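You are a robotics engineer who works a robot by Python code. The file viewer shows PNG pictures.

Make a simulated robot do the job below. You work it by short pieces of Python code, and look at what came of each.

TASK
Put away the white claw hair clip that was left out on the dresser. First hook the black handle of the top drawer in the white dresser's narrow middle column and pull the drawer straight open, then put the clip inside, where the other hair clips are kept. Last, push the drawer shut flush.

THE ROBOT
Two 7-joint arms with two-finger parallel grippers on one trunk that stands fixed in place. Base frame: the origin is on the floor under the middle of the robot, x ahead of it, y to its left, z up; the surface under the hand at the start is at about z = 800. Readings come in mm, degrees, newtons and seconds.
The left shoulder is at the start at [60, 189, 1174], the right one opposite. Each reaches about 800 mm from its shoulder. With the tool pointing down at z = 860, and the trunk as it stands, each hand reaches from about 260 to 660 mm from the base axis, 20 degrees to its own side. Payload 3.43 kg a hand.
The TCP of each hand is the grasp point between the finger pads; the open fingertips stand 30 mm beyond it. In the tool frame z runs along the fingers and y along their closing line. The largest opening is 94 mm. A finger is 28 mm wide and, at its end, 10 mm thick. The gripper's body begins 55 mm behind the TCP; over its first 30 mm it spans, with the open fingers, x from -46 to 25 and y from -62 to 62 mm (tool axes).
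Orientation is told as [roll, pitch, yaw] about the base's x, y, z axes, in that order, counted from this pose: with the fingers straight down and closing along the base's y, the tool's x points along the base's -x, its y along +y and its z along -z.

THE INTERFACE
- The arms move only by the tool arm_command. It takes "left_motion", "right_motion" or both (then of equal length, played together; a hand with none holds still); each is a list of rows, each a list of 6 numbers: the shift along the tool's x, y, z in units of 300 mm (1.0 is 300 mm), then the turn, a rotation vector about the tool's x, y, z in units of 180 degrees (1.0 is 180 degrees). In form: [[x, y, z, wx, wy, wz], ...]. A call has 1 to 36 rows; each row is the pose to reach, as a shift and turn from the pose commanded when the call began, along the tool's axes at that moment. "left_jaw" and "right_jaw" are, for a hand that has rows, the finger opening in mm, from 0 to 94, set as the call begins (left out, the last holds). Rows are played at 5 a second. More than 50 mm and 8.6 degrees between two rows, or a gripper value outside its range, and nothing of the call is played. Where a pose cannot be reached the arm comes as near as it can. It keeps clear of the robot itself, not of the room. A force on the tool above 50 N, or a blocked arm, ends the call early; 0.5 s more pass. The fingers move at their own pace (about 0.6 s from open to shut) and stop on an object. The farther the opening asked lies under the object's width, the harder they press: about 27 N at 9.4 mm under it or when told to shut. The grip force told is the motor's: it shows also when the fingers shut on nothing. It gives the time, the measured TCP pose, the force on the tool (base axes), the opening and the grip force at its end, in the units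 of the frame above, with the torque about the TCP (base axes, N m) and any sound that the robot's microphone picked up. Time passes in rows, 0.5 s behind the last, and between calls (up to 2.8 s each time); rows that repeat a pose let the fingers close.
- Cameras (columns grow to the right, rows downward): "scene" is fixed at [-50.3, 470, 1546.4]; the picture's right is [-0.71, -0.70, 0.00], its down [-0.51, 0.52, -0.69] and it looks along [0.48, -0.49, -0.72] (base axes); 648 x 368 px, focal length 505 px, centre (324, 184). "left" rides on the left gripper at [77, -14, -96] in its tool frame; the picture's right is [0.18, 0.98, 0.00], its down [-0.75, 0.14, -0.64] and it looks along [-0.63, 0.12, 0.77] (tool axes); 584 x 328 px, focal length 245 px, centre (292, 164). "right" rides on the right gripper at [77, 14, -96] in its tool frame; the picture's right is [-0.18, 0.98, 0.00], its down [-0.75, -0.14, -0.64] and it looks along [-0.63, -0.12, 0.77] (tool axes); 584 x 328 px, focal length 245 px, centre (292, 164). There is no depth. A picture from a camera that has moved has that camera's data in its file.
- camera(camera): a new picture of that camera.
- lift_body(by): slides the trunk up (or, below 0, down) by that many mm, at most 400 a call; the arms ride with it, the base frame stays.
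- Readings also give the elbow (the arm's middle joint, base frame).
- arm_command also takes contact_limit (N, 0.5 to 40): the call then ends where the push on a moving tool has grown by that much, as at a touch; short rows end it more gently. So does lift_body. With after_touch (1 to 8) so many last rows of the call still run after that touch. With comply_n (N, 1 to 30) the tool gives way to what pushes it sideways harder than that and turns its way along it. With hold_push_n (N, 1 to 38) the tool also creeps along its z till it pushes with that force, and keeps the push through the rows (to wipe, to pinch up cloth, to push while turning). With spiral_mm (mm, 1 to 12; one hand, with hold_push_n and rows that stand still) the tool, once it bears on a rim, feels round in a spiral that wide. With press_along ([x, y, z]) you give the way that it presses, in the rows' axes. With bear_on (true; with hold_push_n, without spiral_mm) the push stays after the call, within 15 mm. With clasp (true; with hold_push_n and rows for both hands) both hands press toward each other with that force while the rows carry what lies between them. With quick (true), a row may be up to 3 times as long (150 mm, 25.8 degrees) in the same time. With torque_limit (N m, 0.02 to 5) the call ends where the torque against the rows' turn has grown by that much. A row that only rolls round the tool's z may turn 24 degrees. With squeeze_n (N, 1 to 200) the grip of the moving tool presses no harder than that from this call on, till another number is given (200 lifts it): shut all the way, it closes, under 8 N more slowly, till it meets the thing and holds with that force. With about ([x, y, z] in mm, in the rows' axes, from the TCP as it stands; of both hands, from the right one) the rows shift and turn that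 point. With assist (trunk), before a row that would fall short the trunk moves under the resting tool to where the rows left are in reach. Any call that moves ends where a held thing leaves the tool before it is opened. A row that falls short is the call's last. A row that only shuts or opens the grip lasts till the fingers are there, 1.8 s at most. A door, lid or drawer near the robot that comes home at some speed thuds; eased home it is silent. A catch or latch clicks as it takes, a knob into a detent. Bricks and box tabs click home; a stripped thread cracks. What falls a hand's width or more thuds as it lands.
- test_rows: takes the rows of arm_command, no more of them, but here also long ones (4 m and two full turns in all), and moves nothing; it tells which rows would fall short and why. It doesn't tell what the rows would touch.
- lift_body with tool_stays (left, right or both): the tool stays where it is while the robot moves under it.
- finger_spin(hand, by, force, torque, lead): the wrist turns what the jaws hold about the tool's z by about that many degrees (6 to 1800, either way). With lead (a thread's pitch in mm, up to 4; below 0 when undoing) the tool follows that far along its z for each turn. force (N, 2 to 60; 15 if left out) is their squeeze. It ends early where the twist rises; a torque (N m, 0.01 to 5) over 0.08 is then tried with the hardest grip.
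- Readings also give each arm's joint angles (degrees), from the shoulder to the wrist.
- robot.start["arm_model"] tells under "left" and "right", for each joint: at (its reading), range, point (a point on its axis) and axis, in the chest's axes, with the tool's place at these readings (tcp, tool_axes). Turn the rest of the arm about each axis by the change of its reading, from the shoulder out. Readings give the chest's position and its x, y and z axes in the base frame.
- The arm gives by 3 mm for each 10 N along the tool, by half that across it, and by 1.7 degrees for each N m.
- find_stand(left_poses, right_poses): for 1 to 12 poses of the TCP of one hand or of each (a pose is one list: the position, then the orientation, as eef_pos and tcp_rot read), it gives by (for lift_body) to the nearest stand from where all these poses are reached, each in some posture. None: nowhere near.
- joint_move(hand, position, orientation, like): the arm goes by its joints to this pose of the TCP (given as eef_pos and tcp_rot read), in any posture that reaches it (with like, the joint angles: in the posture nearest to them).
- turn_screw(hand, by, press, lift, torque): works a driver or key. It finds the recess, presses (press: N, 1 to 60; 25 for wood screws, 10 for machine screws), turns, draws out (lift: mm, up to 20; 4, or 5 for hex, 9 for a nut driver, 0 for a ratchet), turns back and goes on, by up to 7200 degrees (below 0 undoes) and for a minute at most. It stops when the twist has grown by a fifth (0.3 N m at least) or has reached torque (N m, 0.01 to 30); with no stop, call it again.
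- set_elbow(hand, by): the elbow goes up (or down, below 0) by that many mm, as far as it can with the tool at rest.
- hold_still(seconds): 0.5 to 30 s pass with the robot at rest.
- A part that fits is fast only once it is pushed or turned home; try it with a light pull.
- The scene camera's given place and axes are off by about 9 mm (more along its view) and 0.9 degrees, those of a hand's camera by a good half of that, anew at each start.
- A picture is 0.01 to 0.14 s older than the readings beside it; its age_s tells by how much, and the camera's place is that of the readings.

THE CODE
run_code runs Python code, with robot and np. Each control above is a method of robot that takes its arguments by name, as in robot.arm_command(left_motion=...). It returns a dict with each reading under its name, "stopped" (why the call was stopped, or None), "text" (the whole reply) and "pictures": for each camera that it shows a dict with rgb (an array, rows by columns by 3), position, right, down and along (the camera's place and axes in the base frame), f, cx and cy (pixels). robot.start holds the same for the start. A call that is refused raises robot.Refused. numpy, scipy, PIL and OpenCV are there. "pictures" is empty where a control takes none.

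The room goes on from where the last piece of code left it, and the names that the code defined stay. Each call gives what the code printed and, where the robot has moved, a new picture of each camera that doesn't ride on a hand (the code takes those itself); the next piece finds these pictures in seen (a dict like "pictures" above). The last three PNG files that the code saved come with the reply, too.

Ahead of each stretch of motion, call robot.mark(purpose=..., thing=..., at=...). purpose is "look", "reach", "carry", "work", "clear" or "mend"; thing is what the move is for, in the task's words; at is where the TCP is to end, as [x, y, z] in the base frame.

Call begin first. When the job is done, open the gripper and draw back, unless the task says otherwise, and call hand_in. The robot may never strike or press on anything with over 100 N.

Request:
begin()

```text
The code runs in /workdir/runs/start0.
t: 0.0
left_eef_pos: [468.2, 277.9, 1081.6]
left_tcp_rot: [0.0, 0.1, 0.0]
left_ft_force: [0.1, -0.4, 0.4]
left_wrist_torque: [-0.03, -0.01, 0.0]
left_width: 93.8
left_finger_force: 0.1
left_joint angles: [12.3, 24.7, 9.4, 94.7, 0.0, 51.2, -12.3]
left_elbow: [237.4, 227.4, 1430.0]
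right_eef_pos: [339.5, -413.2, 1024.3]
right_tcp_rot: [0.0, 0.1, 0.0]
right_ft_force: [0.2, -0.2, -1.3]
right_wrist_torque: [0.01, -0.01, 0.02]
right_width: 94.0
right_finger_force: 0.1
right_joint angles: [38.8, 14.6, 25.2, 103.8, 0.0, 36.4, -38.8]
right_elbow: [191.9, -293.8, 1428.3]
trunk travel left (down, up): [-746.0, 244.0]
chest position: [2.0, 0.4, 1174.4]
chest axes: [[1.0, 0.0, -0.0014], [0.0, 1.0, 0.0004], [0.0014, -0.0004, 1.0]]
at 0 s; pictures: scene
```

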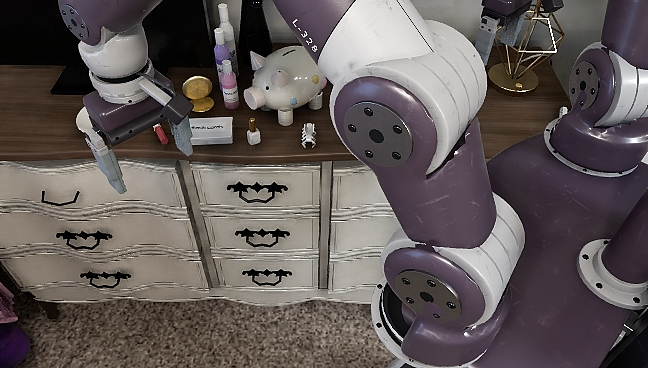

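```python
from PIL import Image
import json
print(robot.start.keys())
print(robot.start['arm_model'])
P={}
for c in ['scene','left','right']:
    r=robot.camera(camera=c)
    p=r['pictures'][c]; P[c]=p
    print(c,{k:v for k,v in p.items() if k!='rgb'})
    im=Image.fromarray(p['rgb']); im.resize((im.width*2,im.height*2),Image.LANCZOS).save(f'{c}.png')
```

```text
dict_keys(['stopped', 'text', 't', 'left_eef_pos', 'left_tcp_rot', 'left_ft_force', 'left_wrist_torque', 'left_width', 'left_finger_force', 'left_joint angles', 'left_elbow', 'right_eef_pos', 'right_tcp_rot', 'right_ft_force', 'right_wrist_torque', 'right_width', 'right_finger_force', 'right_joint angles', 'right_elbow', 'trunk travel left (down, up)', 'chest position', 'chest axes', 'pictures', 'arm_model'])
{'left': {'at': [12.34, 24.69, 9.39, 94.75, 0.0, 51.16, -12.35], 'range': [[-129.0, 129.0], [-18.0, 155.0], [-26.0, 95.0], [2.0, 147.0], [-164.0, 164.0], [-115.0, 55.0], [-172.0, 172.0]], 'point': [[58.4, 189.2, -99.6], [58.3, 189.3, 0.4], [122.9, 203.5, 144.8], [237.7, 228.7, 257.0], [324.8, 247.7, 229.9], [465.0, 278.3, 114.7], [465.1, 278.3, 44.7]], 'axis': [[-0.0014, 0.0004, 1.0], [-0.2137, 0.9769, -0.0007], [-0.2137, 0.9769, -0.0007], [-0.2137, 0.9769, -0.0007], [-0.762, -0.1663, 0.6259], [-0.2138, 0.9769, -0.0007], [-0.0018, 0.0003, 1.0]], 'slides': [False, False, False, False, False, False, False], 'tcp': [465.3, 278.3, -90.3], 'tool_axes': [[-1.0, 0.0, -0.0018], [0.0, 1.0, -0.0003], [0.0018, -0.0003, -1.0]]}, 'right': {'at': [38.79, 14.64, 25.17, 103.78, 0.02, 36.4, -38.81], 'range': [[-129.0, 129.0], [-18.0, 155.0], [-26.0, 95.0], [2.0, 147.0], [-164.0, 164.0], [-115.0, 55.0], [-172.0, 172.0]], 'point': [[58.4, -188.4, -99.4], [58.3, -188.4, 0.6], [89.4, -213.5, 154.2], [189.2, -293.8, 254.2], [251.1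, -343.5, 205.2], [336.4, -411.9, 57.3], [336.5, -412.0, -12.7]], 'axis': [[0.0014, -0.0004, -1.0], [0.6265, 0.7795, 0.0006], [0.6265, 0.7795, 0.0006], [0.6265, 0.7795, 0.0006], [0.4639, -0.3722, -0.8039], [0.6267, 0.7793, 0.0009], [0.0018, -0.0003, -1.0]], 'slides': [False, False, False, False, False, False, False], 'tcp': [336.7, -412.0, -147.7], 'tool_axes': [[-1.0, -0.0001, -0.0018], [-0.0001, 1.0, -0.0003], [0.0018, -0.0003, -1.0]]}}
scene {'position': array([ -50.3,  470. , 1546.4]), 'right': array([-0.7112, -0.703 ,  0.    ]), 'down': array([-0.509 ,  0.515 , -0.6897]), 'along': array([ 0.4848, -0.4905, -0.7241]), 'f': 505.3, 'cx': 324.0, 'cy': 184.0, 'age_s': 0.095}
left {'position': array([ 393. ,  263.3, 1179.1]), 'right': array([-0.1837,  0.983 ,  0.0015]), 'down': array([0.7549, 0.1401, 0.6407]), 'along': array([ 0.6296,  0.1188, -0.7678]), 'f': 244.6, 'cx': 292.0, 'cy': 164.0, 'age_s': 0.064}
right {'position': array([ 263.8, -399.3, 1120.3]), 'right': array([1.843e-01, 9.828e-01, 1.000e-04]), 'down': array([ 0.7545, -0.1417,  0.6408]), 'along': array([ 0.6298, -0.118 , -0.7678]), 'f': 244.6, 'cx': 292.0, 'cy': 164.0, 'age_s': 0.071}
at 0 s; pictures: scene.png, left.png, right.png
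```

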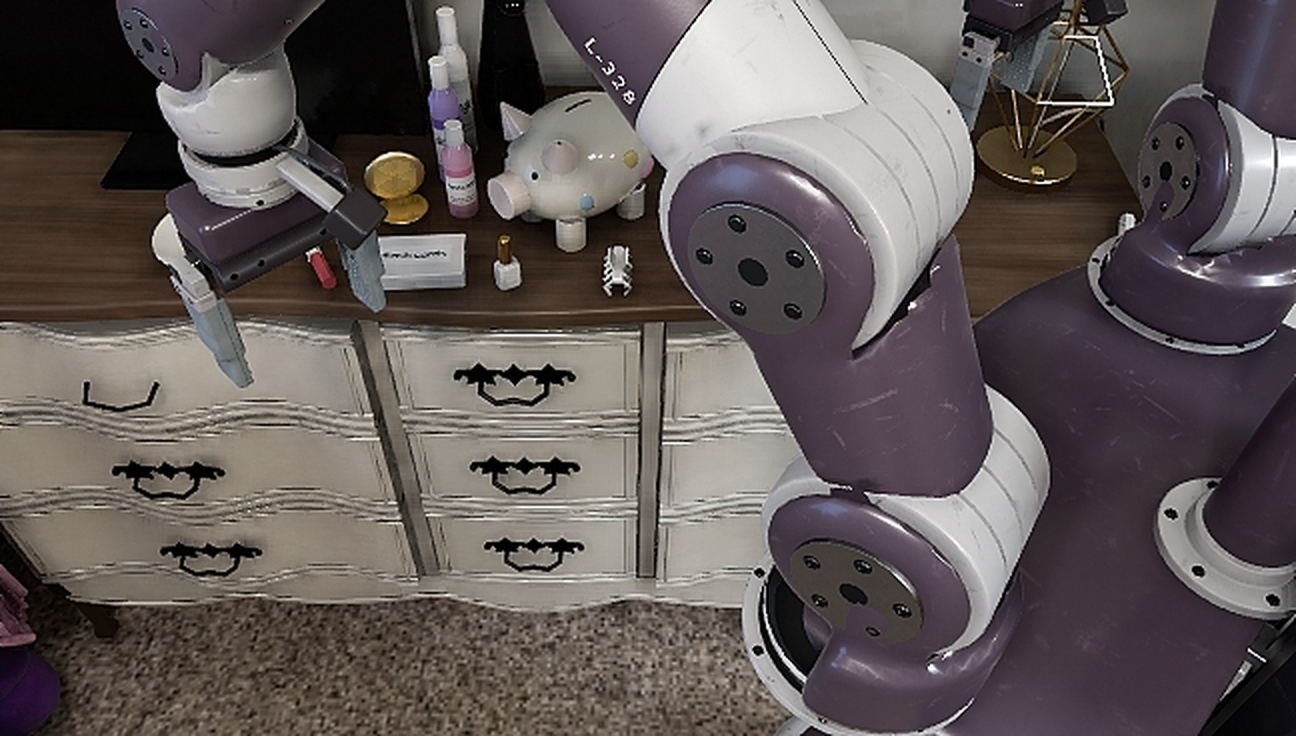

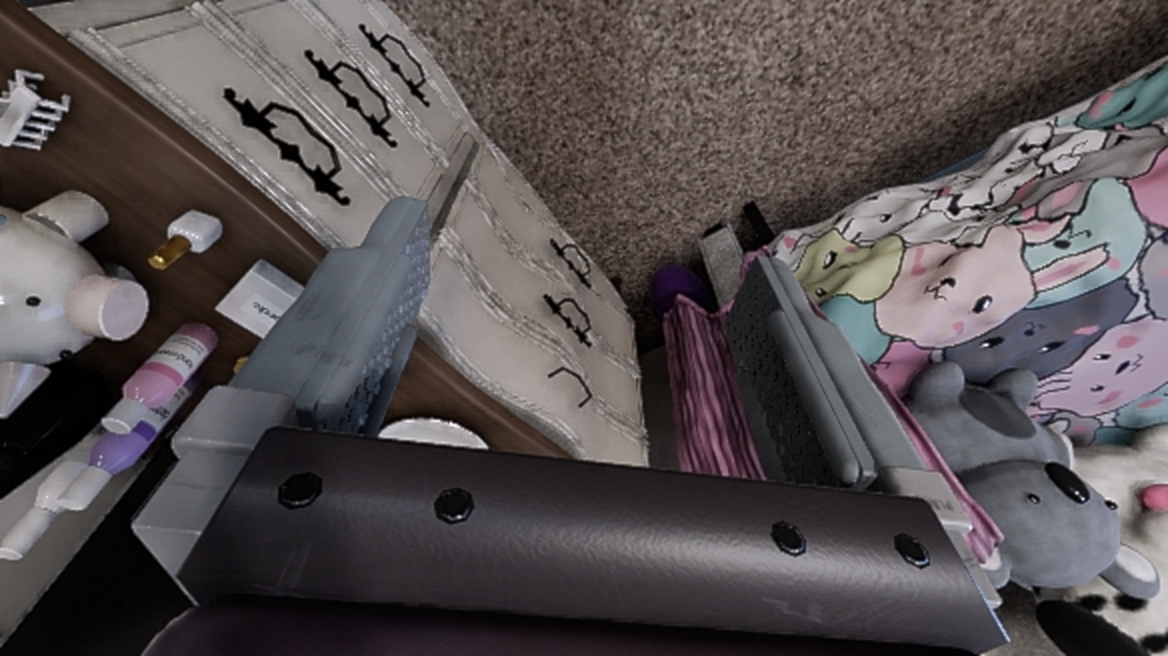

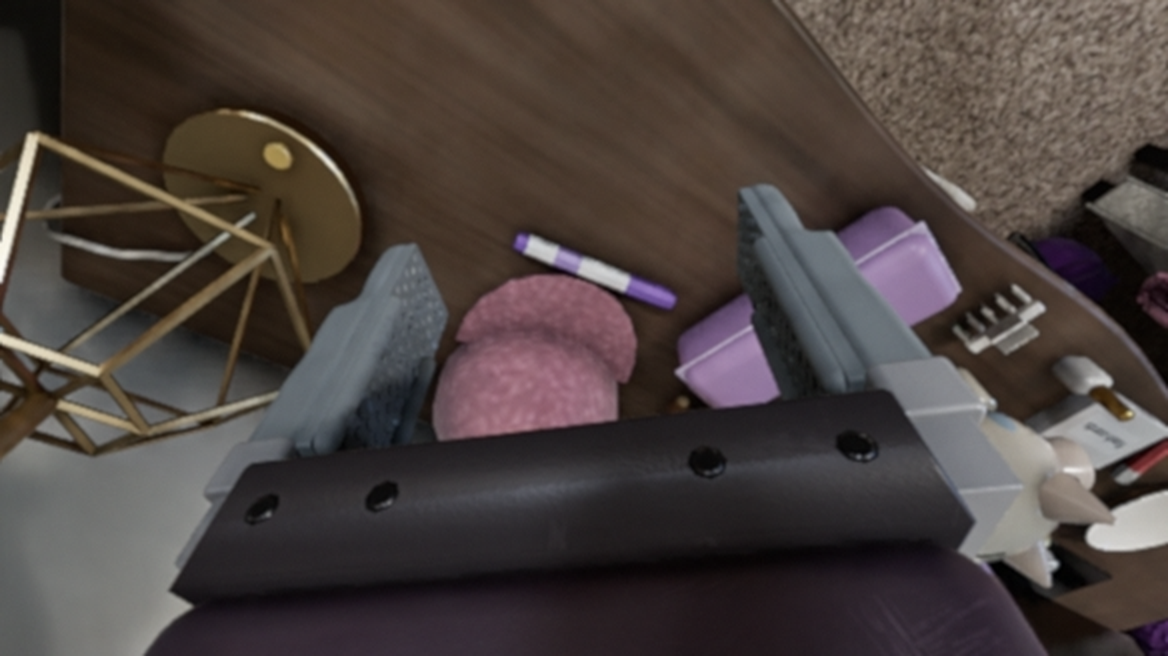

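```python
from PIL import ImageDraw
def crop(p,box,s,name,grid=10):
    im=Image.fromarray(p['rgb']).crop(box).resize(((box[2]-box[0])*s,(box[3]-box[1])*s),Image.BICUBIC)
    d=ImageDraw.Draw(im)
    for u in range((box[0]//grid+1)*grid,box[2],grid):
        x=(u-box[0])*s; d.line([(x,0),(x,8)],fill='red'); d.text((x+2,8),str(u),fill='red')
    for v in range((box[1]//grid+1)*grid,box[3],grid):
        y=(v-box[1])*s; d.line([(0,y),(8,y)],fill='red'); d.text((10,y-4),str(v),fill='red')
    im.save(name)
crop(P['scene'],(180,110,350,220),7,'a.png')
crop(P['left'],(0,0,230,150),5,'b.png')
crop(P['right'],(440,70,584,230),6,'c.png')
```

```text
at 0 s; pictures: a.png, b.png, c.png
```

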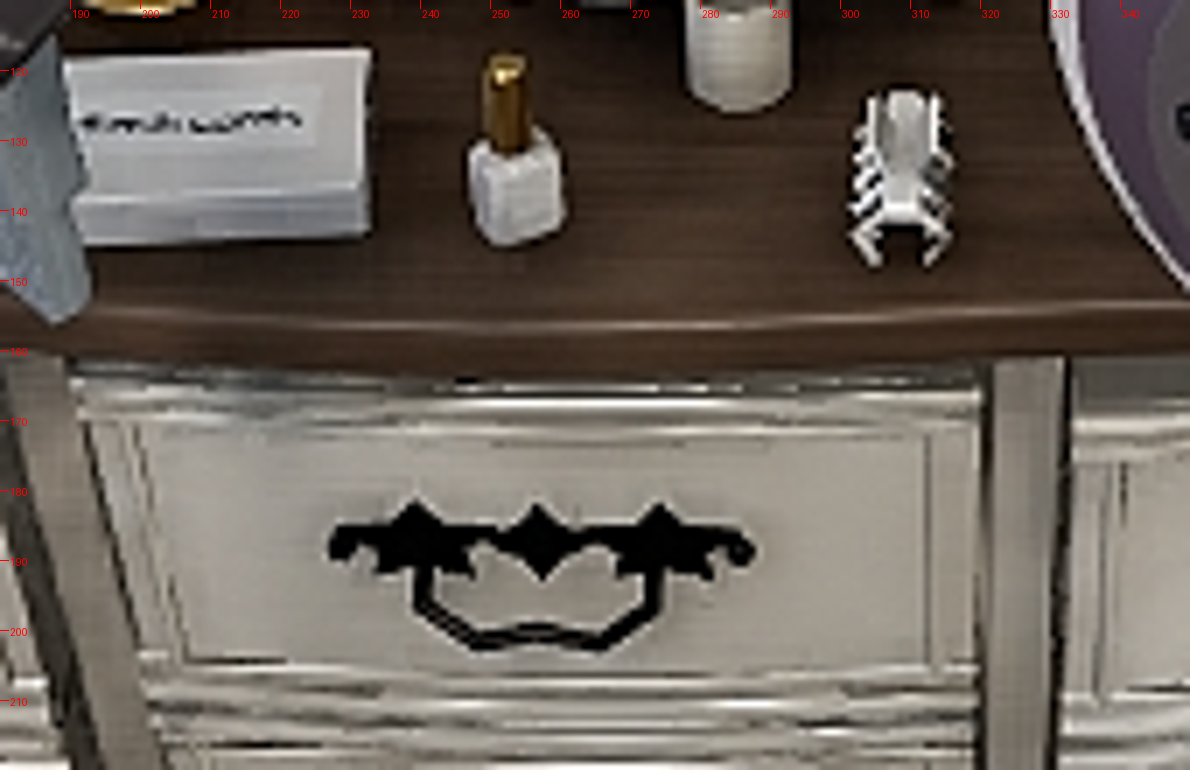

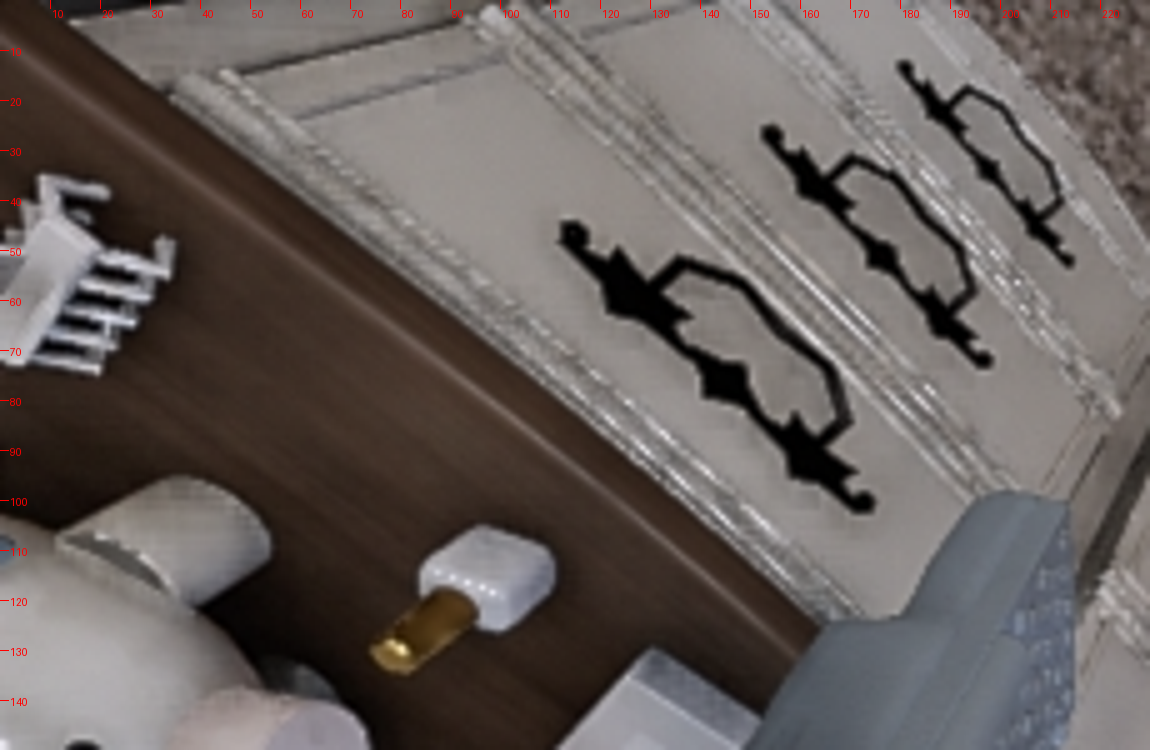

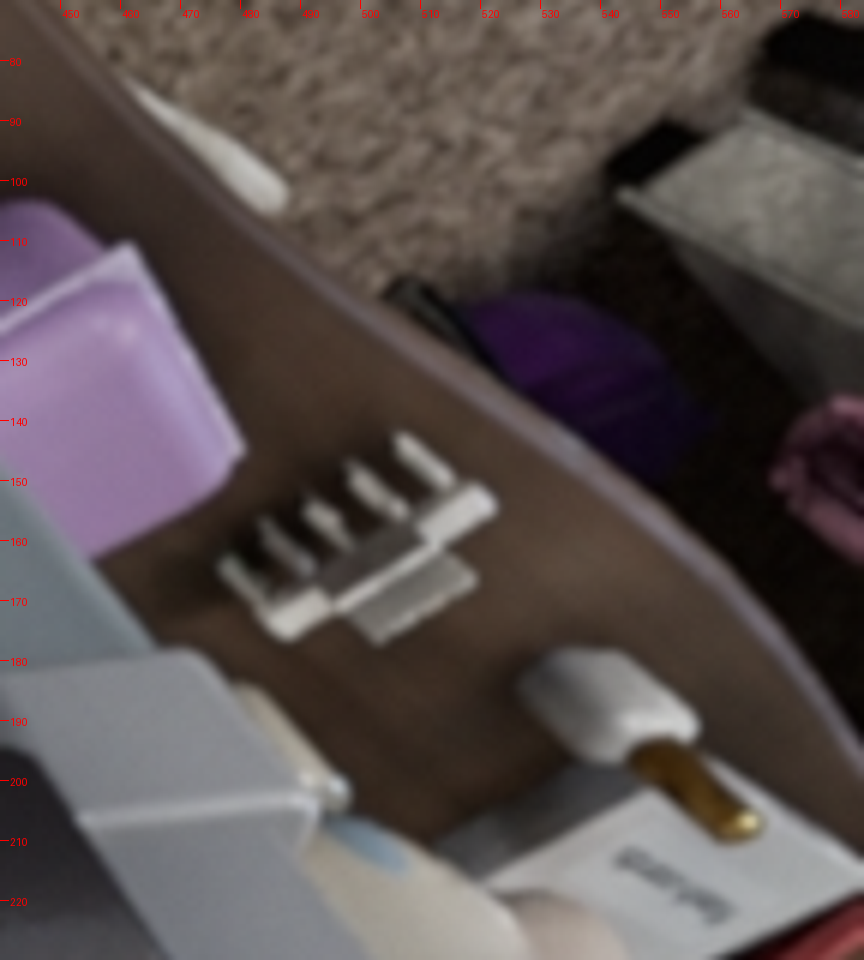

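```python
def ray(p,u,v):
    d=p['along']+p['right']*(u-p['cx'])/p['f']+p['down']*(v-p['cy'])/p['f']
    return np.array(p['position'],float),d/np.linalg.norm(d)
def tri(*obs):
    A=np.zeros((3,3));b=np.zeros(3);R=[]
    for p,u,v in obs:
        o,d=ray(p,u,v);M=np.eye(3)-np.outer(d,d);A+=M;b+=M@o;R.append((o,M))
    x=np.linalg.solve(A,b)
    return x,[round(float(np.linalg.norm(M@(x-o))),1) for o,M in R]
def onz(p,u,v,z):
    o,d=ray(p,u,v);return o+d*(z-o[2])/d[2]
def proj(p,X):
    q=np.array(X,float)-p['position'];z=q@p['along']
    return np.array([p['cx']+p['f']*(q@p['right'])/z,p['cy']+p['f']*(q@p['down'])/z])
np.set_printoptions(precision=1,suppress=True)
S,L,R_=P['scene'],P['left'],P['right']
pts={'endR':((285.7,188.5),(114.5,46.5)),'endL':((228.7,187.8),(172.5,100.5)),'diam':((257,187),(145,76)),
'b1':((273.3,196.3),(136,52.5)),'b2':((265.5,202),(147.3,56.3)),'bm':((256.7,200),(156,66)),'b3':((248,202),(165.7,74.5)),'b4':((240.3,196),(168.7,84.5)),
'polish':((252.3,119.3),(79,130.5)),'drawer_tr':((319.7,166.5),(45,14.5)),'tooth_R':((313,147),(21,38.5)),'tooth_L':((305,147.5),(33,48.3)),
'2diam':((262.7,233),(176.2,51.2)),'3diam':((267,273),(197.6,34))}
for k,(a,b) in pts.items():
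    print(k,*tri((S,*a),(L,*b)))
print('polish3',tri((S,252.3,119.3),(L,79,130.5),(R_,563.5,207)),tri((L,79,130.5),(R_,563.5,207)))
print('toothR',tri((L,21,38.5),(R_,507,142.5)))
```

```text
endR [573.5 -35.2 693.6] [0.0, 0.0]
endL [656.5  63.1 708.3] [0.1, 0.1]
diam [615.5  14.8 704.7] [0.4, 0.4]
b1 [579.2  -1.5 688.6] [0.2, 0.2]
b2 [585.8  15.7 679.5] [1.6, 1.6]
bm [599.2  31.  686.5] [0.2, 0.2]
b3 [619.4  41.6 672.4] [0.6, 0.6]
b4 [630.4  53.  692.9] [0.1, 0.1]
polish [651.7 -22.1 858.5] [1.9, 1.9]
drawer_tr [525.3 -96.5 750. ] [4.1, 4.1]
tooth_R [ 549.2 -101.9  794.7] [0.4, 0.4]
tooth_L [558.4 -86.7 798.5] [0.6, 0.6]
2diam [615.3  16.  537.3] [0.7, 0.7]
3diam [612.8  20.2 366.3] [2.5, 2.5]
polish3 (array([650.4, -21. , 859.4]), [2.3, 1.6, 0.8]) (array([650.3, -20.2, 858.2]), [0.3, 0.3])
toothR (array([ 549. , -100.8,  795.8]), [0.4, 0.4])
at 0 s; pictures: none, as the robot has not moved
```

```python
import cv2
def rect(p,O,eu,ev,ur,vr,s):
    us=np.arange(ur[0],ur[1],1/s);vs=np.arange(vr[0],vr[1],1/s)
    U,V=np.meshgrid(us,vs)
    X=np.array(O,float)+U[...,None]*np.array(eu)+V[...,None]*np.array(ev)
    q=X-p['position'];z=q@p['along']
    mu=p['cx']+p['f']*(q@p['right'])/z-0.5;mv=p['cy']+p['f']*(q@p['down'])/z-0.5
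    mu[z<=0]=-10
    return cv2.remap(p['rgb'],mu.astype('f4'),mv.astype('f4'),cv2.INTER_CUBIC)
def gridim(a,ur,vr,s,g,name,gain=1.0):
    im=Image.fromarray((255*(a/255.)**(1/gain)).astype('u1'));d=ImageDraw.Draw(im,'RGBA')
    for u in range(int(np.ceil(ur[0]/g))*g,int(ur[1]),g):
        x=(u-ur[0])*s;d.line([(x,0),(x,im.height)],fill=(0,255,255,70));d.text((x+2,2),str(u),fill='yellow')
    for v in range(int(np.ceil(vr[0]/g))*g,int(vr[1]),g):
        y=(v-vr[0])*s;d.line([(0,y),(im.width,y)],fill=(0,255,255,70));d.text((2,y+1),str(v),fill='yellow')
    im.save(name)
th=np.radians(45)
eu=np.array([-np.cos(th),-np.sin(th),0]); en=np.array([-np.sin(th),np.cos(th),0])
O=np.array([615,15,797.])
for c,n in zip([S,L,R_],'abc'):
    gridim(rect(c,O,eu,en,(-700,900),(-550,350),0.8),(-700,900),(-550,350),0.8,100,n+'.png',1.4)
```

```text
at 0 s; pictures: a.png, b.png, c.png
```

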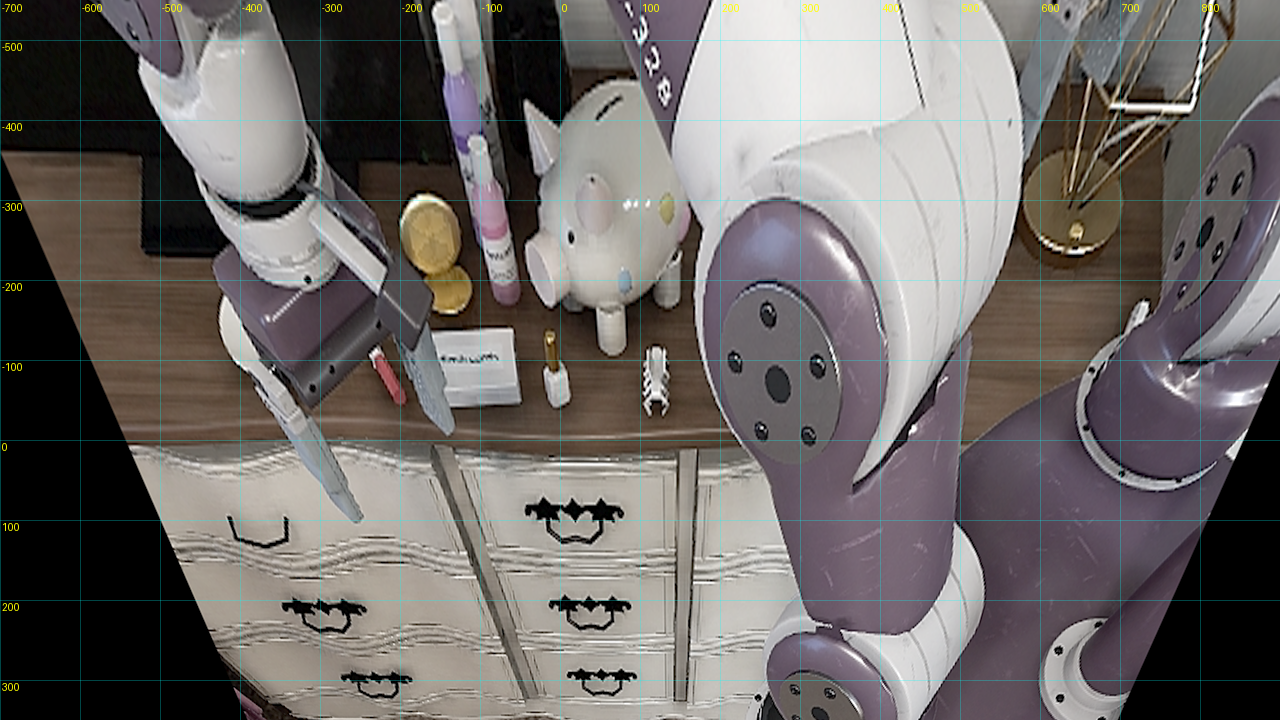

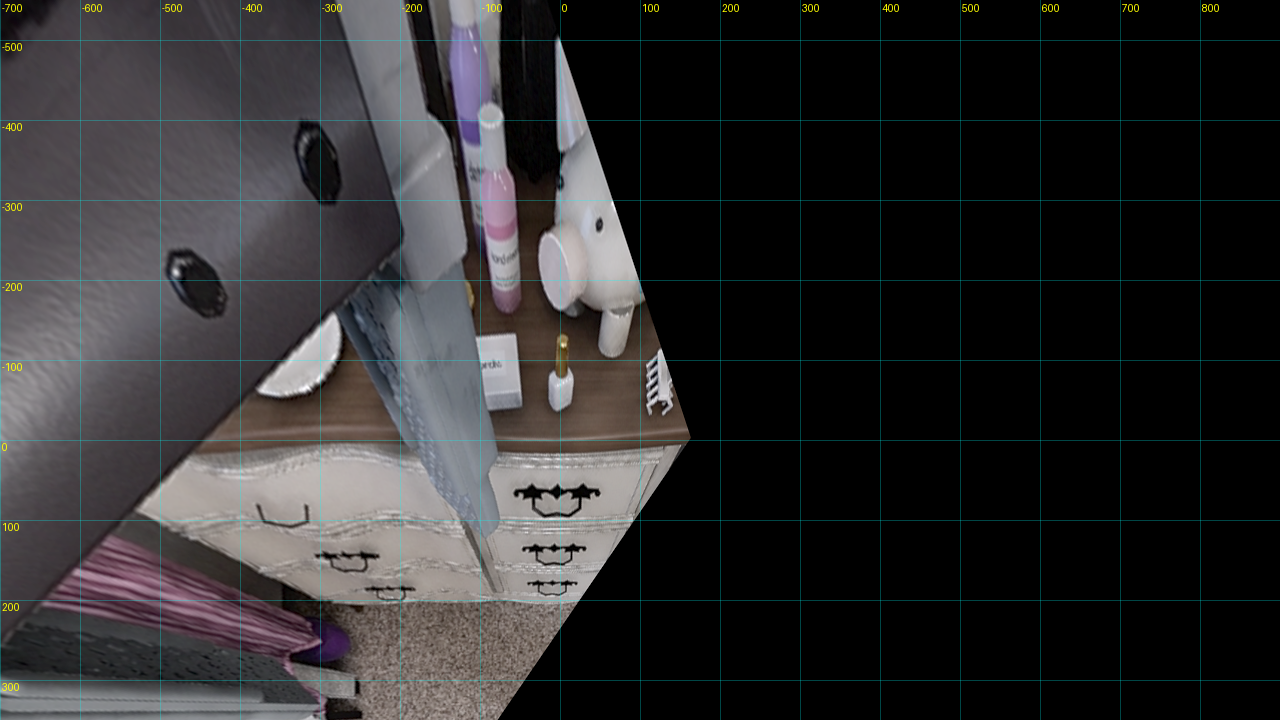

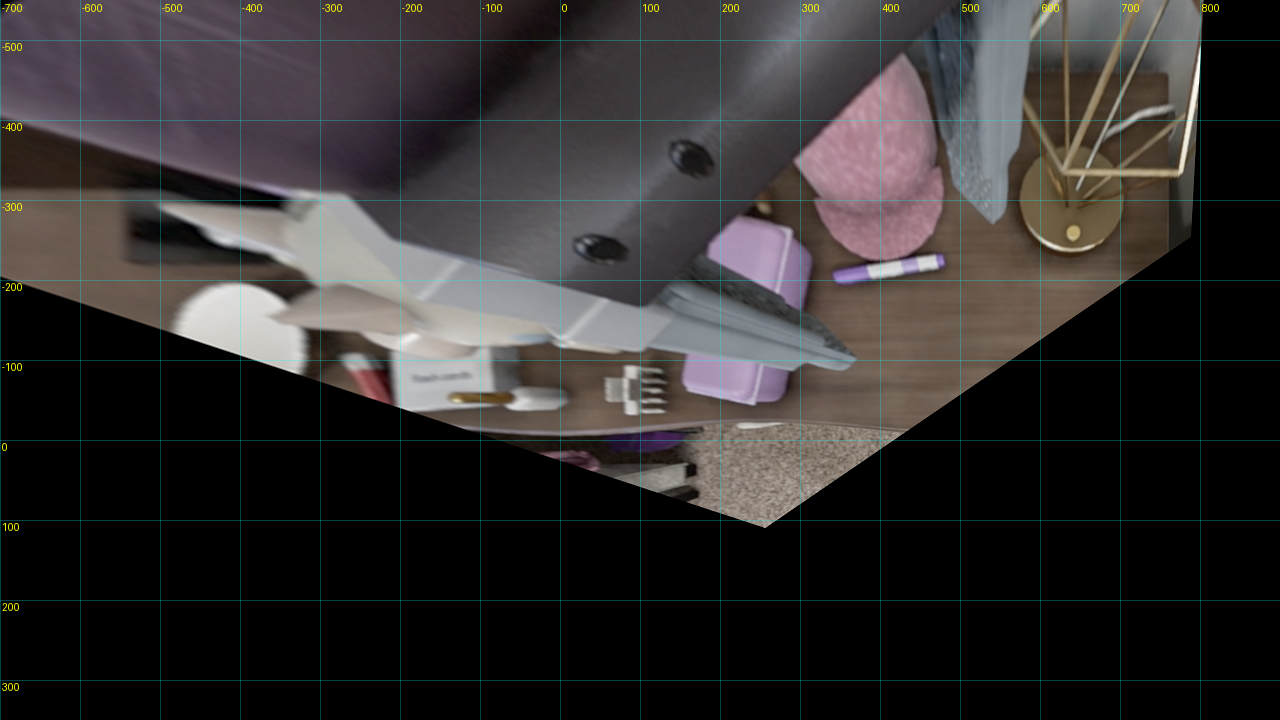

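```python
from scipy.spatial.transform import Rotation as Ro, Slerp
R0=np.diag([-1.,1,-1]); Z=np.array([0,0,1.])
O=np.array([615,15,0.])
def W(u,n,z): return O+u*eu+n*en+z*Z
def D(X): X=np.array(X,float)-O; return np.array([X@eu,X@en,X[2]])
def Rof(rpy): return Ro.from_euler('xyz',rpy,degrees=True).as_matrix()@R0
def rpyof(R): return Ro.from_matrix(R@R0.T).as_euler('xyz',degrees=True)
last=robot.start
def pose(h): return np.array(last[h+'_eef_pos'],float),Rof(last[h+'_tcp_rot'])
def torows(h,poses):
    p0,Q0=pose(h)
    return [list(map(float,np.r_[Q0.T@(p-p0)/300,Ro.from_matrix(Q0.T@Q).as_rotvec()/np.pi])) for p,Q in poses]
def ease(N):
    t=np.arange(1,N+1)/N; return 0.35*t+0.65*(3*t**2-2*t**3)
def path(h,ctrl,Q1,N,rot=(0,1)):
    # Bezier from the present pose through control points
    from math import comb
    p0,Q0=pose(h); C=[p0]+[np.array(c,float) for c in ctrl]; k=len(C)-1
    sl=Slerp([0,1],Ro.from_matrix([Q0,Q1]))
    out=[]
    for s in ease(N):
        p=sum(comb(k,i)*s**i*(1-s)**(k-i)*C[i] for i in range(k+1))
        out.append((p,sl(np.clip((s-rot[0])/(rot[1]-rot[0]),0,1)).as_matrix()))
    return out
def show(r,hs=('left','right')):
    global last; last=r
    print('t',r['t'],'stopped',r['stopped'])
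    for h in hs:
        print(h,'D',D(r[h+'_eef_pos']),'pos',r[h+'_eef_pos'],'rot',r[h+'_tcp_rot'],'F(u,n,z)',D(np.array(r[h+'_ft_force'])+O),'T',r[h+'_wrist_torque'],'w',r[h+'_width'],r[h+'_finger_force'],'q',r[h+'_joint angles'])
    for k in r:
        if 'sound' in k or 'heard' in k: print(k,r[k])
def Qhandle(a):
    a=np.radians(a); z=-en*np.sin(a)-Z*np.cos(a); x=eu; return np.c_[x,np.cross(z,x),z]
QH=Qhandle(45); print(rpyof(QH))
for k,(a,b) in pts.items(): print(k,D(tri((S,*a),(L,*b))[0]),proj(R_,tri((S,*a),(L,*b))[0]))
bar=W(0,18,682)
pre=bar-QH[:,2]*105
ps=path('left',[pre],QH,14)+[(bar-QH[:,2]*18,QH)]+[(bar-QH[:,2]*18+en*d,QH) for d in (50,100,150,200,250,300)]
print(robot.test_rows(left_motion=torows('left',ps))['text'])
```

```text
[-45.   0.  45.]
endR [ 64.8  -6.1 693.6] [503.6 117.4]
endL [-63.4   4.6 708.3] [545.1 148.1]
diam [ -0.2  -0.5 704.7] [526.6 134.3]
b1 [ 36.9  13.7 688.6] [519.3 115.9]
b2 [ 20.1  21.2 679.5] [524.1 115.1]
bm [ -0.2  22.5 686.5] [532.2 121.4]
b3 [-22.   15.7 672.4] [528.5 125.5]
b4 [-37.7  16.  692.9] [539.7 134.3]
polish [  0.3 -52.2 858.5] [561.9 207.6]
drawer_tr [142.2 -15.4 750. ] [496.7 114.9]
tooth_R [129.2 -36.2 794.7] [505.7 142.1]
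tooth_L [111.9 -31.8 798.5] [515.5 146.5]
2diam [ -0.9   0.5 537.3] [478.5  98. ]
3diam [ -2.1   5.2 366.3] [447.6  72.8]
every row is in reach
at 0 s; pictures: scene
```

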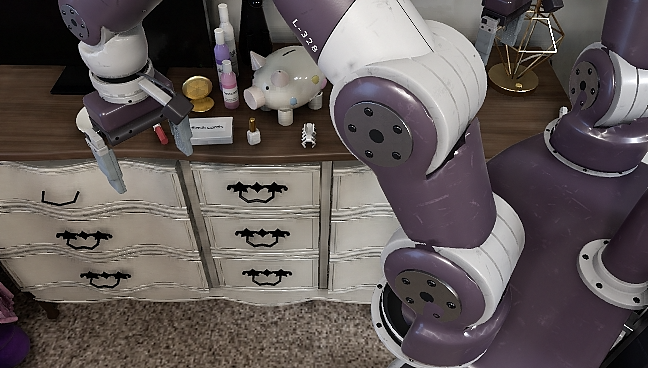

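```python
for k in ['b1','b2']:
    a,b=pts[k]
    x,e=tri((L,*b),(R_,507,118.5));print(k,D(x),e,proj(S,x),a)
for b in [(170.5,32),(179,36),(193.5,18),(200.5,21.5)]:
    x,e=tri((L,*b),(R_,507,118.5));print(b,D(x),e,proj(S,x))
p=dict(R_);p['rgb']=(255*(R_['rgb']/255.)**0.5).astype('u1')
crop(p,(450,70,570,170),9,'a.png')
crop(S,(230,30,340,160),7,'b.png')
```

```text
b1 [ 37.2   0.7 673.5] [3.2, 3.2] [274.2 196.6] (273.3, 196.3)
b2 [ 21.2   2.7 658.8] [3.9, 3.9] [267.8 201.5] (265.5, 202)
(170.5, 32) [ 14.1  31.5 629.9] [36.0, 36.0] [264.8 218.9]
(179, 36) [ -0.2  33.3 616.9] [36.6, 36.6] [259.2 223. ]
(193.5, 18) [ -0.4  56.3 606. ] [60.1, 60.1] [258.8 233.5]
(200.5, 21.5) [-12.8  58.3 594.6] [61.1, 61.1] [253.9 237.2]
at 0 s; pictures: a.png, b.png
```

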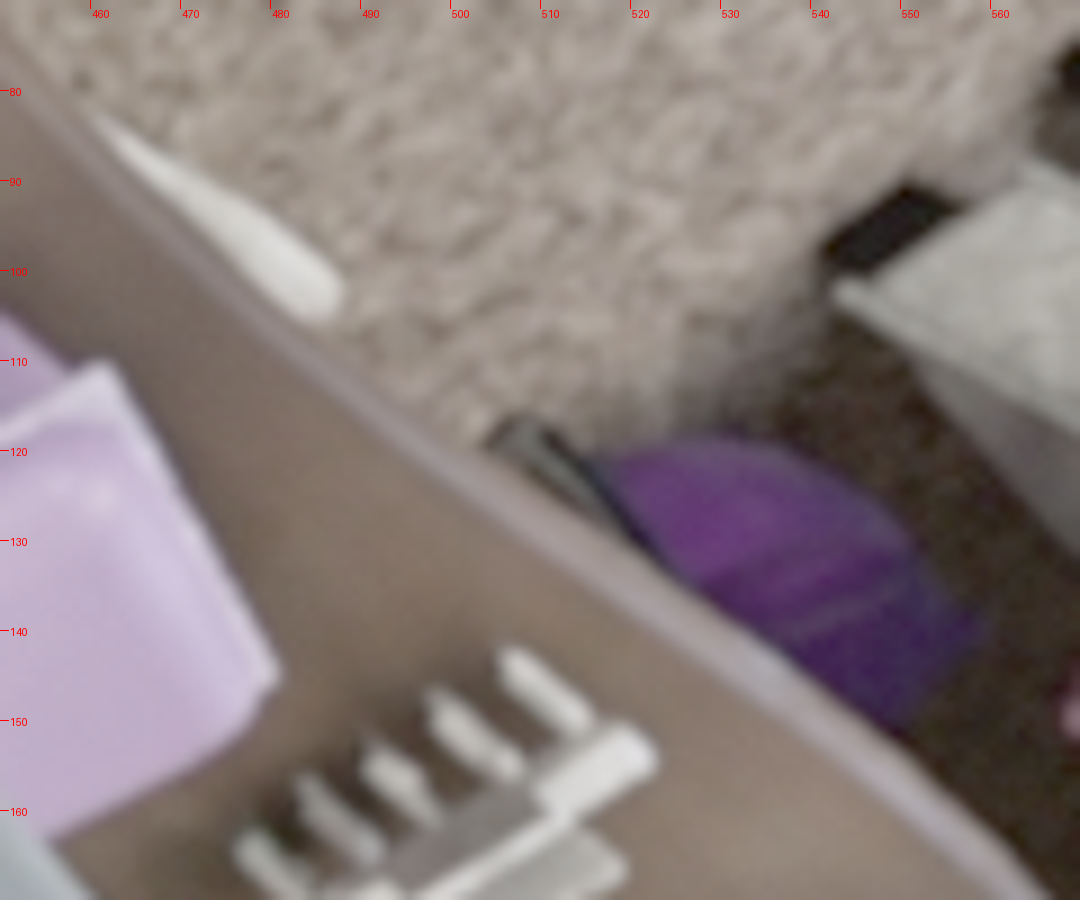

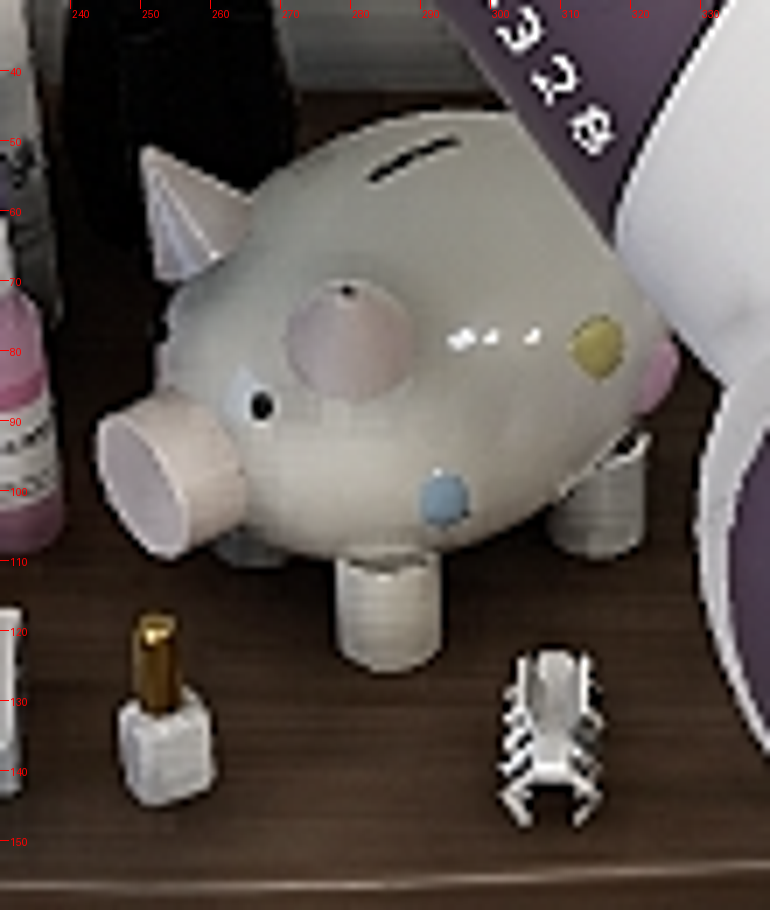

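```python
robot.mark(purpose='reach',thing='black handle of the top drawer in the middle column',at=list(map(float,bar-QH[:,2]*18)))
r=robot.arm_command(left_motion=torows('left',path('left',[pre],QH,14)),left_jaw=22)
show(r,['left'])
L1=robot.camera(camera='left')['pictures']['left']
crop(L1,(0,0,584,328),2,'a.png',50)
```

```text
t 3.9 stopped None
left D [  0.1  91.4 757.2] pos [550.3, 79.6, 757.2] rot [-45.1, -0.4, 45.2] F(u,n,z) [0.1 0.7 1. ] T [0.0, 0.01, 0.0] w 22.0 0.0 q [-1.0, 61.8, 53.7, 46.6, 119.2, 34.0, -68.2]
at 4 s; pictures: scene, a.png
```

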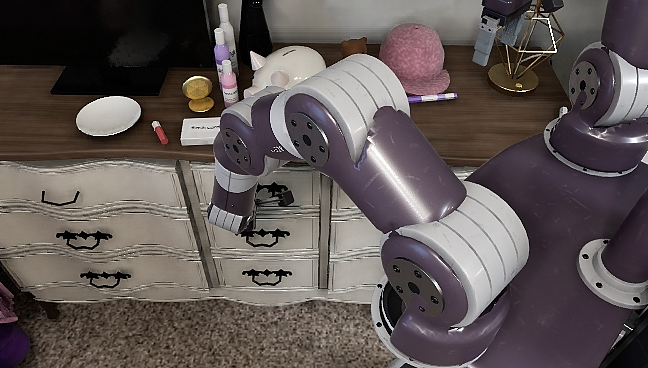

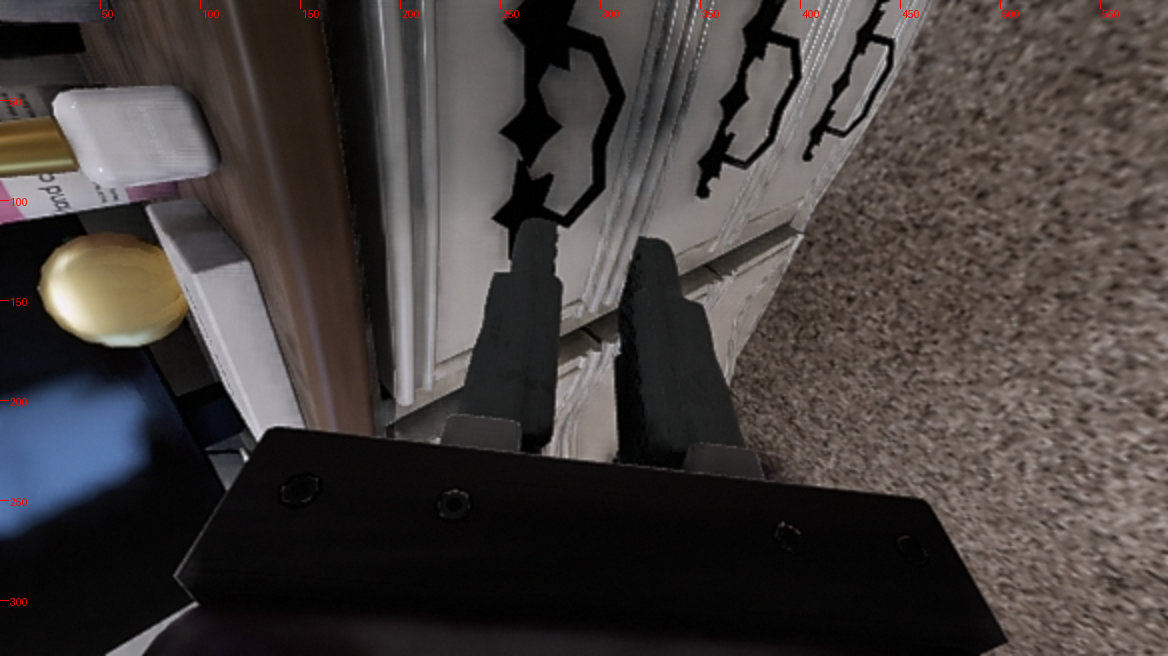

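```python
def br(p,g=0.7):
    q=dict(p);q['rgb']=(255*(p['rgb']/255.)**g).astype('u1');return q
crop(br(L1),(220,0,370,150),7,'a.png')
crop(br(L),(105,35,185,110),12,'b.png',5)
print(D(L1['position']),D(L['position']))
```

```text
[ 77.9 150.7 836. ] [ -18.6  332.6 1179.1]
at 4 s; pictures: a.png, b.png
```

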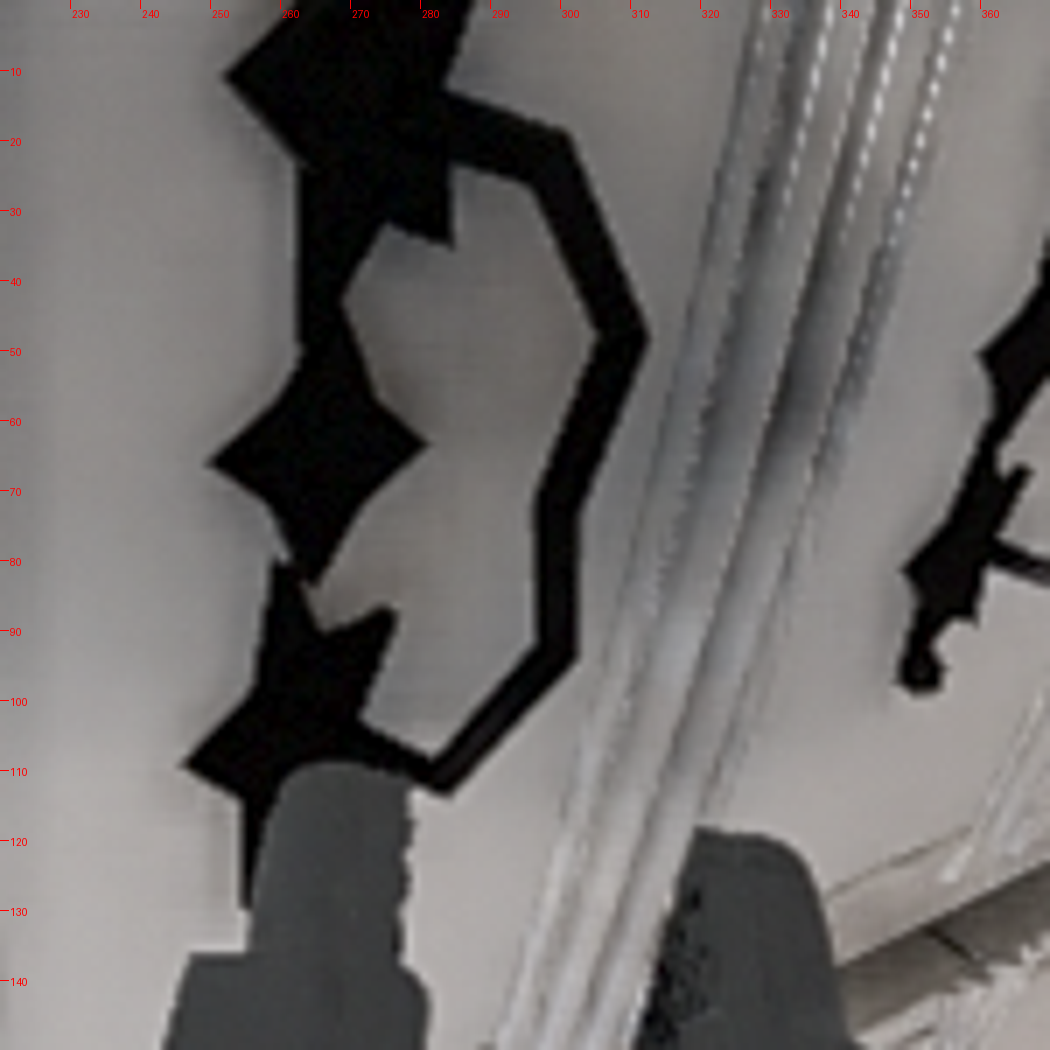

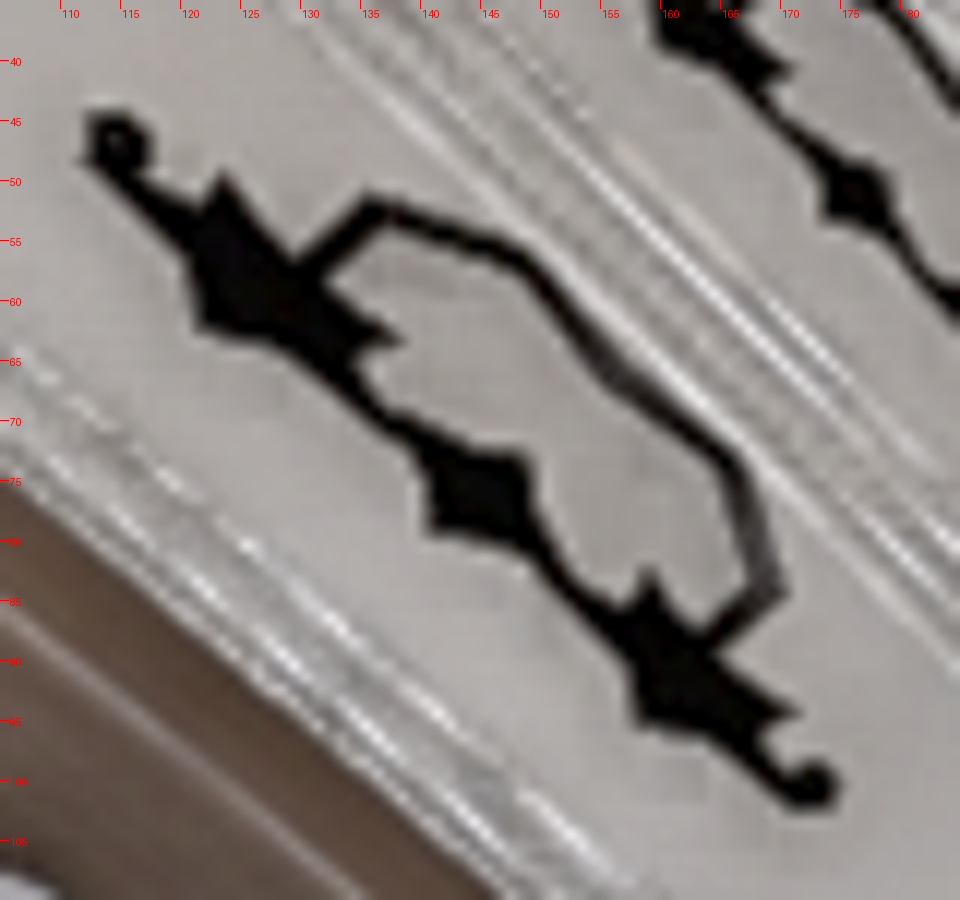

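```python
M={'b1':((136.3,52.4),(298.4,22.6),(273.3,196.3)),'b2':((148.2,56.7),(308.8,47.8),(265.5,202)),'bm':((156,66.2),(299.5,72.3),(256.7,200)),'b3':((165.7,73.6),(299.6,93),(248,202)),'b4':((169,84.2),(283,111.4),(240.3,196)),
'dtop':((140.5,79.5),(249.3,66),(256.5,181.7)),'dbot':((149,72.5),(281.3,63.2),(257.5,193)),'Rtop':((121.2,62.5),(251.8,10.8),(274.3,181.7)),'Ltop':((157.7,95.5),(245.7,109.2),(239.3,181.3)),
'Rin':((138.7,63.5),(284.8,35.3),(268,192.3)),'Lin':((159,82),(276.8,86.7),(247.7,192.3)),'2diam':((176.2,51.2),(367.5,49.5),(262.7,233)),'2endL':((196.5,71.8),(351.5,96),None),'2b1':((170.5,31.7),(398.5,21),None),'2b4':((194.2,58),(372,83),None)}
for k,(a,b,c) in M.items():
    x,e=tri((L,*a),(L1,*b))
    s=''
    if c: y,f=tri((S,*c),(L1,*b)); s=(D(y),f)
    print(k,D(x),e,s)
p0,Q0=pose('left')
for t in [(0,-11,30),(0,11,30),(7,-11,30),(7,11,30),(14,11,30),(14,-11,30),(7,-21,30),(7,21,30)]:
    print(t,proj(L1,p0+Q0@np.array(t)))
```

```text
b1 [ 38.9   1.9 670. ] [0.5, 0.5] (array([ 30.2, -34.3, 633.2]), [1.9, 1.9])
b2 [ 21.4   7.5 658.1] [0.2, 0.2] (array([ 14.2,  -9.9, 639.5]), [2.3, 2.3])
bm [  0.5   7.7 663.8] [0.0, 0.0] (array([ -5.5,  -4.4, 652.8]), [2.3, 2.3])
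b3 [-20.5   8.  657.8] [0.2, 0.2] (array([-26.1,  -1. , 649.8]), [2.2, 2.2])
b4 [-38.6   4.6 673.1] [0.2, 0.2] (array([-42.3,  -1.6, 669.7]), [2.6, 2.6])
dtop [  0.8 -16.4 701.3] [0.6, 0.6] (array([ -5.2, -31. , 690.5]), [0.3, 0.3])
dbot [  0.8 -14.1 666.1] [0.2, 0.2] (array([ -6.8, -31.6, 649.6]), [0.9, 0.9])
Rtop [ 41.2 -17.5 701.6] [0.9, 0.9] (array([ 37.6, -32.8, 689.6]), [1.2, 1.2])
Ltop [-39.4 -15.4 703. ] [0.2, 0.2] (array([-44.2, -24. , 697.9]), [1.3, 1.3])
Rin [ 24.  -16.9 664. ] [0.3, 0.3] (array([ 17. , -41.5, 640.9]), [1.2, 1.2])
Lin [-23.4 -15.1 665.5] [0.8, 0.8] (array([-29.2, -27.3, 656.2]), [1.5, 1.5])
2diam [  0.8 -20.2 496.9] [0.6, 0.6] (array([  0.8, -10.7, 518.9]), [5.2, 5.2])
2endL [-65.5 -15.6 502.1] [0.0, 0.0] 
2b1 [ 40.6  -2.  479.7] [1.4, 1.4] 
2b4 [-37.5   4.1 495. ] [0.3, 0.3] 
(0, -11, 30) [273.3 124.8]
(0, 11, 30) [308.9 130.6]
(7, -11, 30) [275.  114.6]
(7, 11, 30) [311.6 120.7]
(14, 11, 30) [314.5 110.2]
(14, -11, 30) [276.8 103.7]
(7, -21, 30) [257.9 111.7]
(7, 21, 30) [327.9 123.5]
at 4 s; pictures: none, as the robot has not moved
```

```python
crop(br(L1,0.5),(200,95,400,250),6,'a.png')
crop(br(L,0.8),(80,85,250,260),6,'b.png')
crop(br(L,0.8),(340,110,510,290),6,'c.png')
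```

```text
at 4 s; pictures: a.png, b.png, c.png
```

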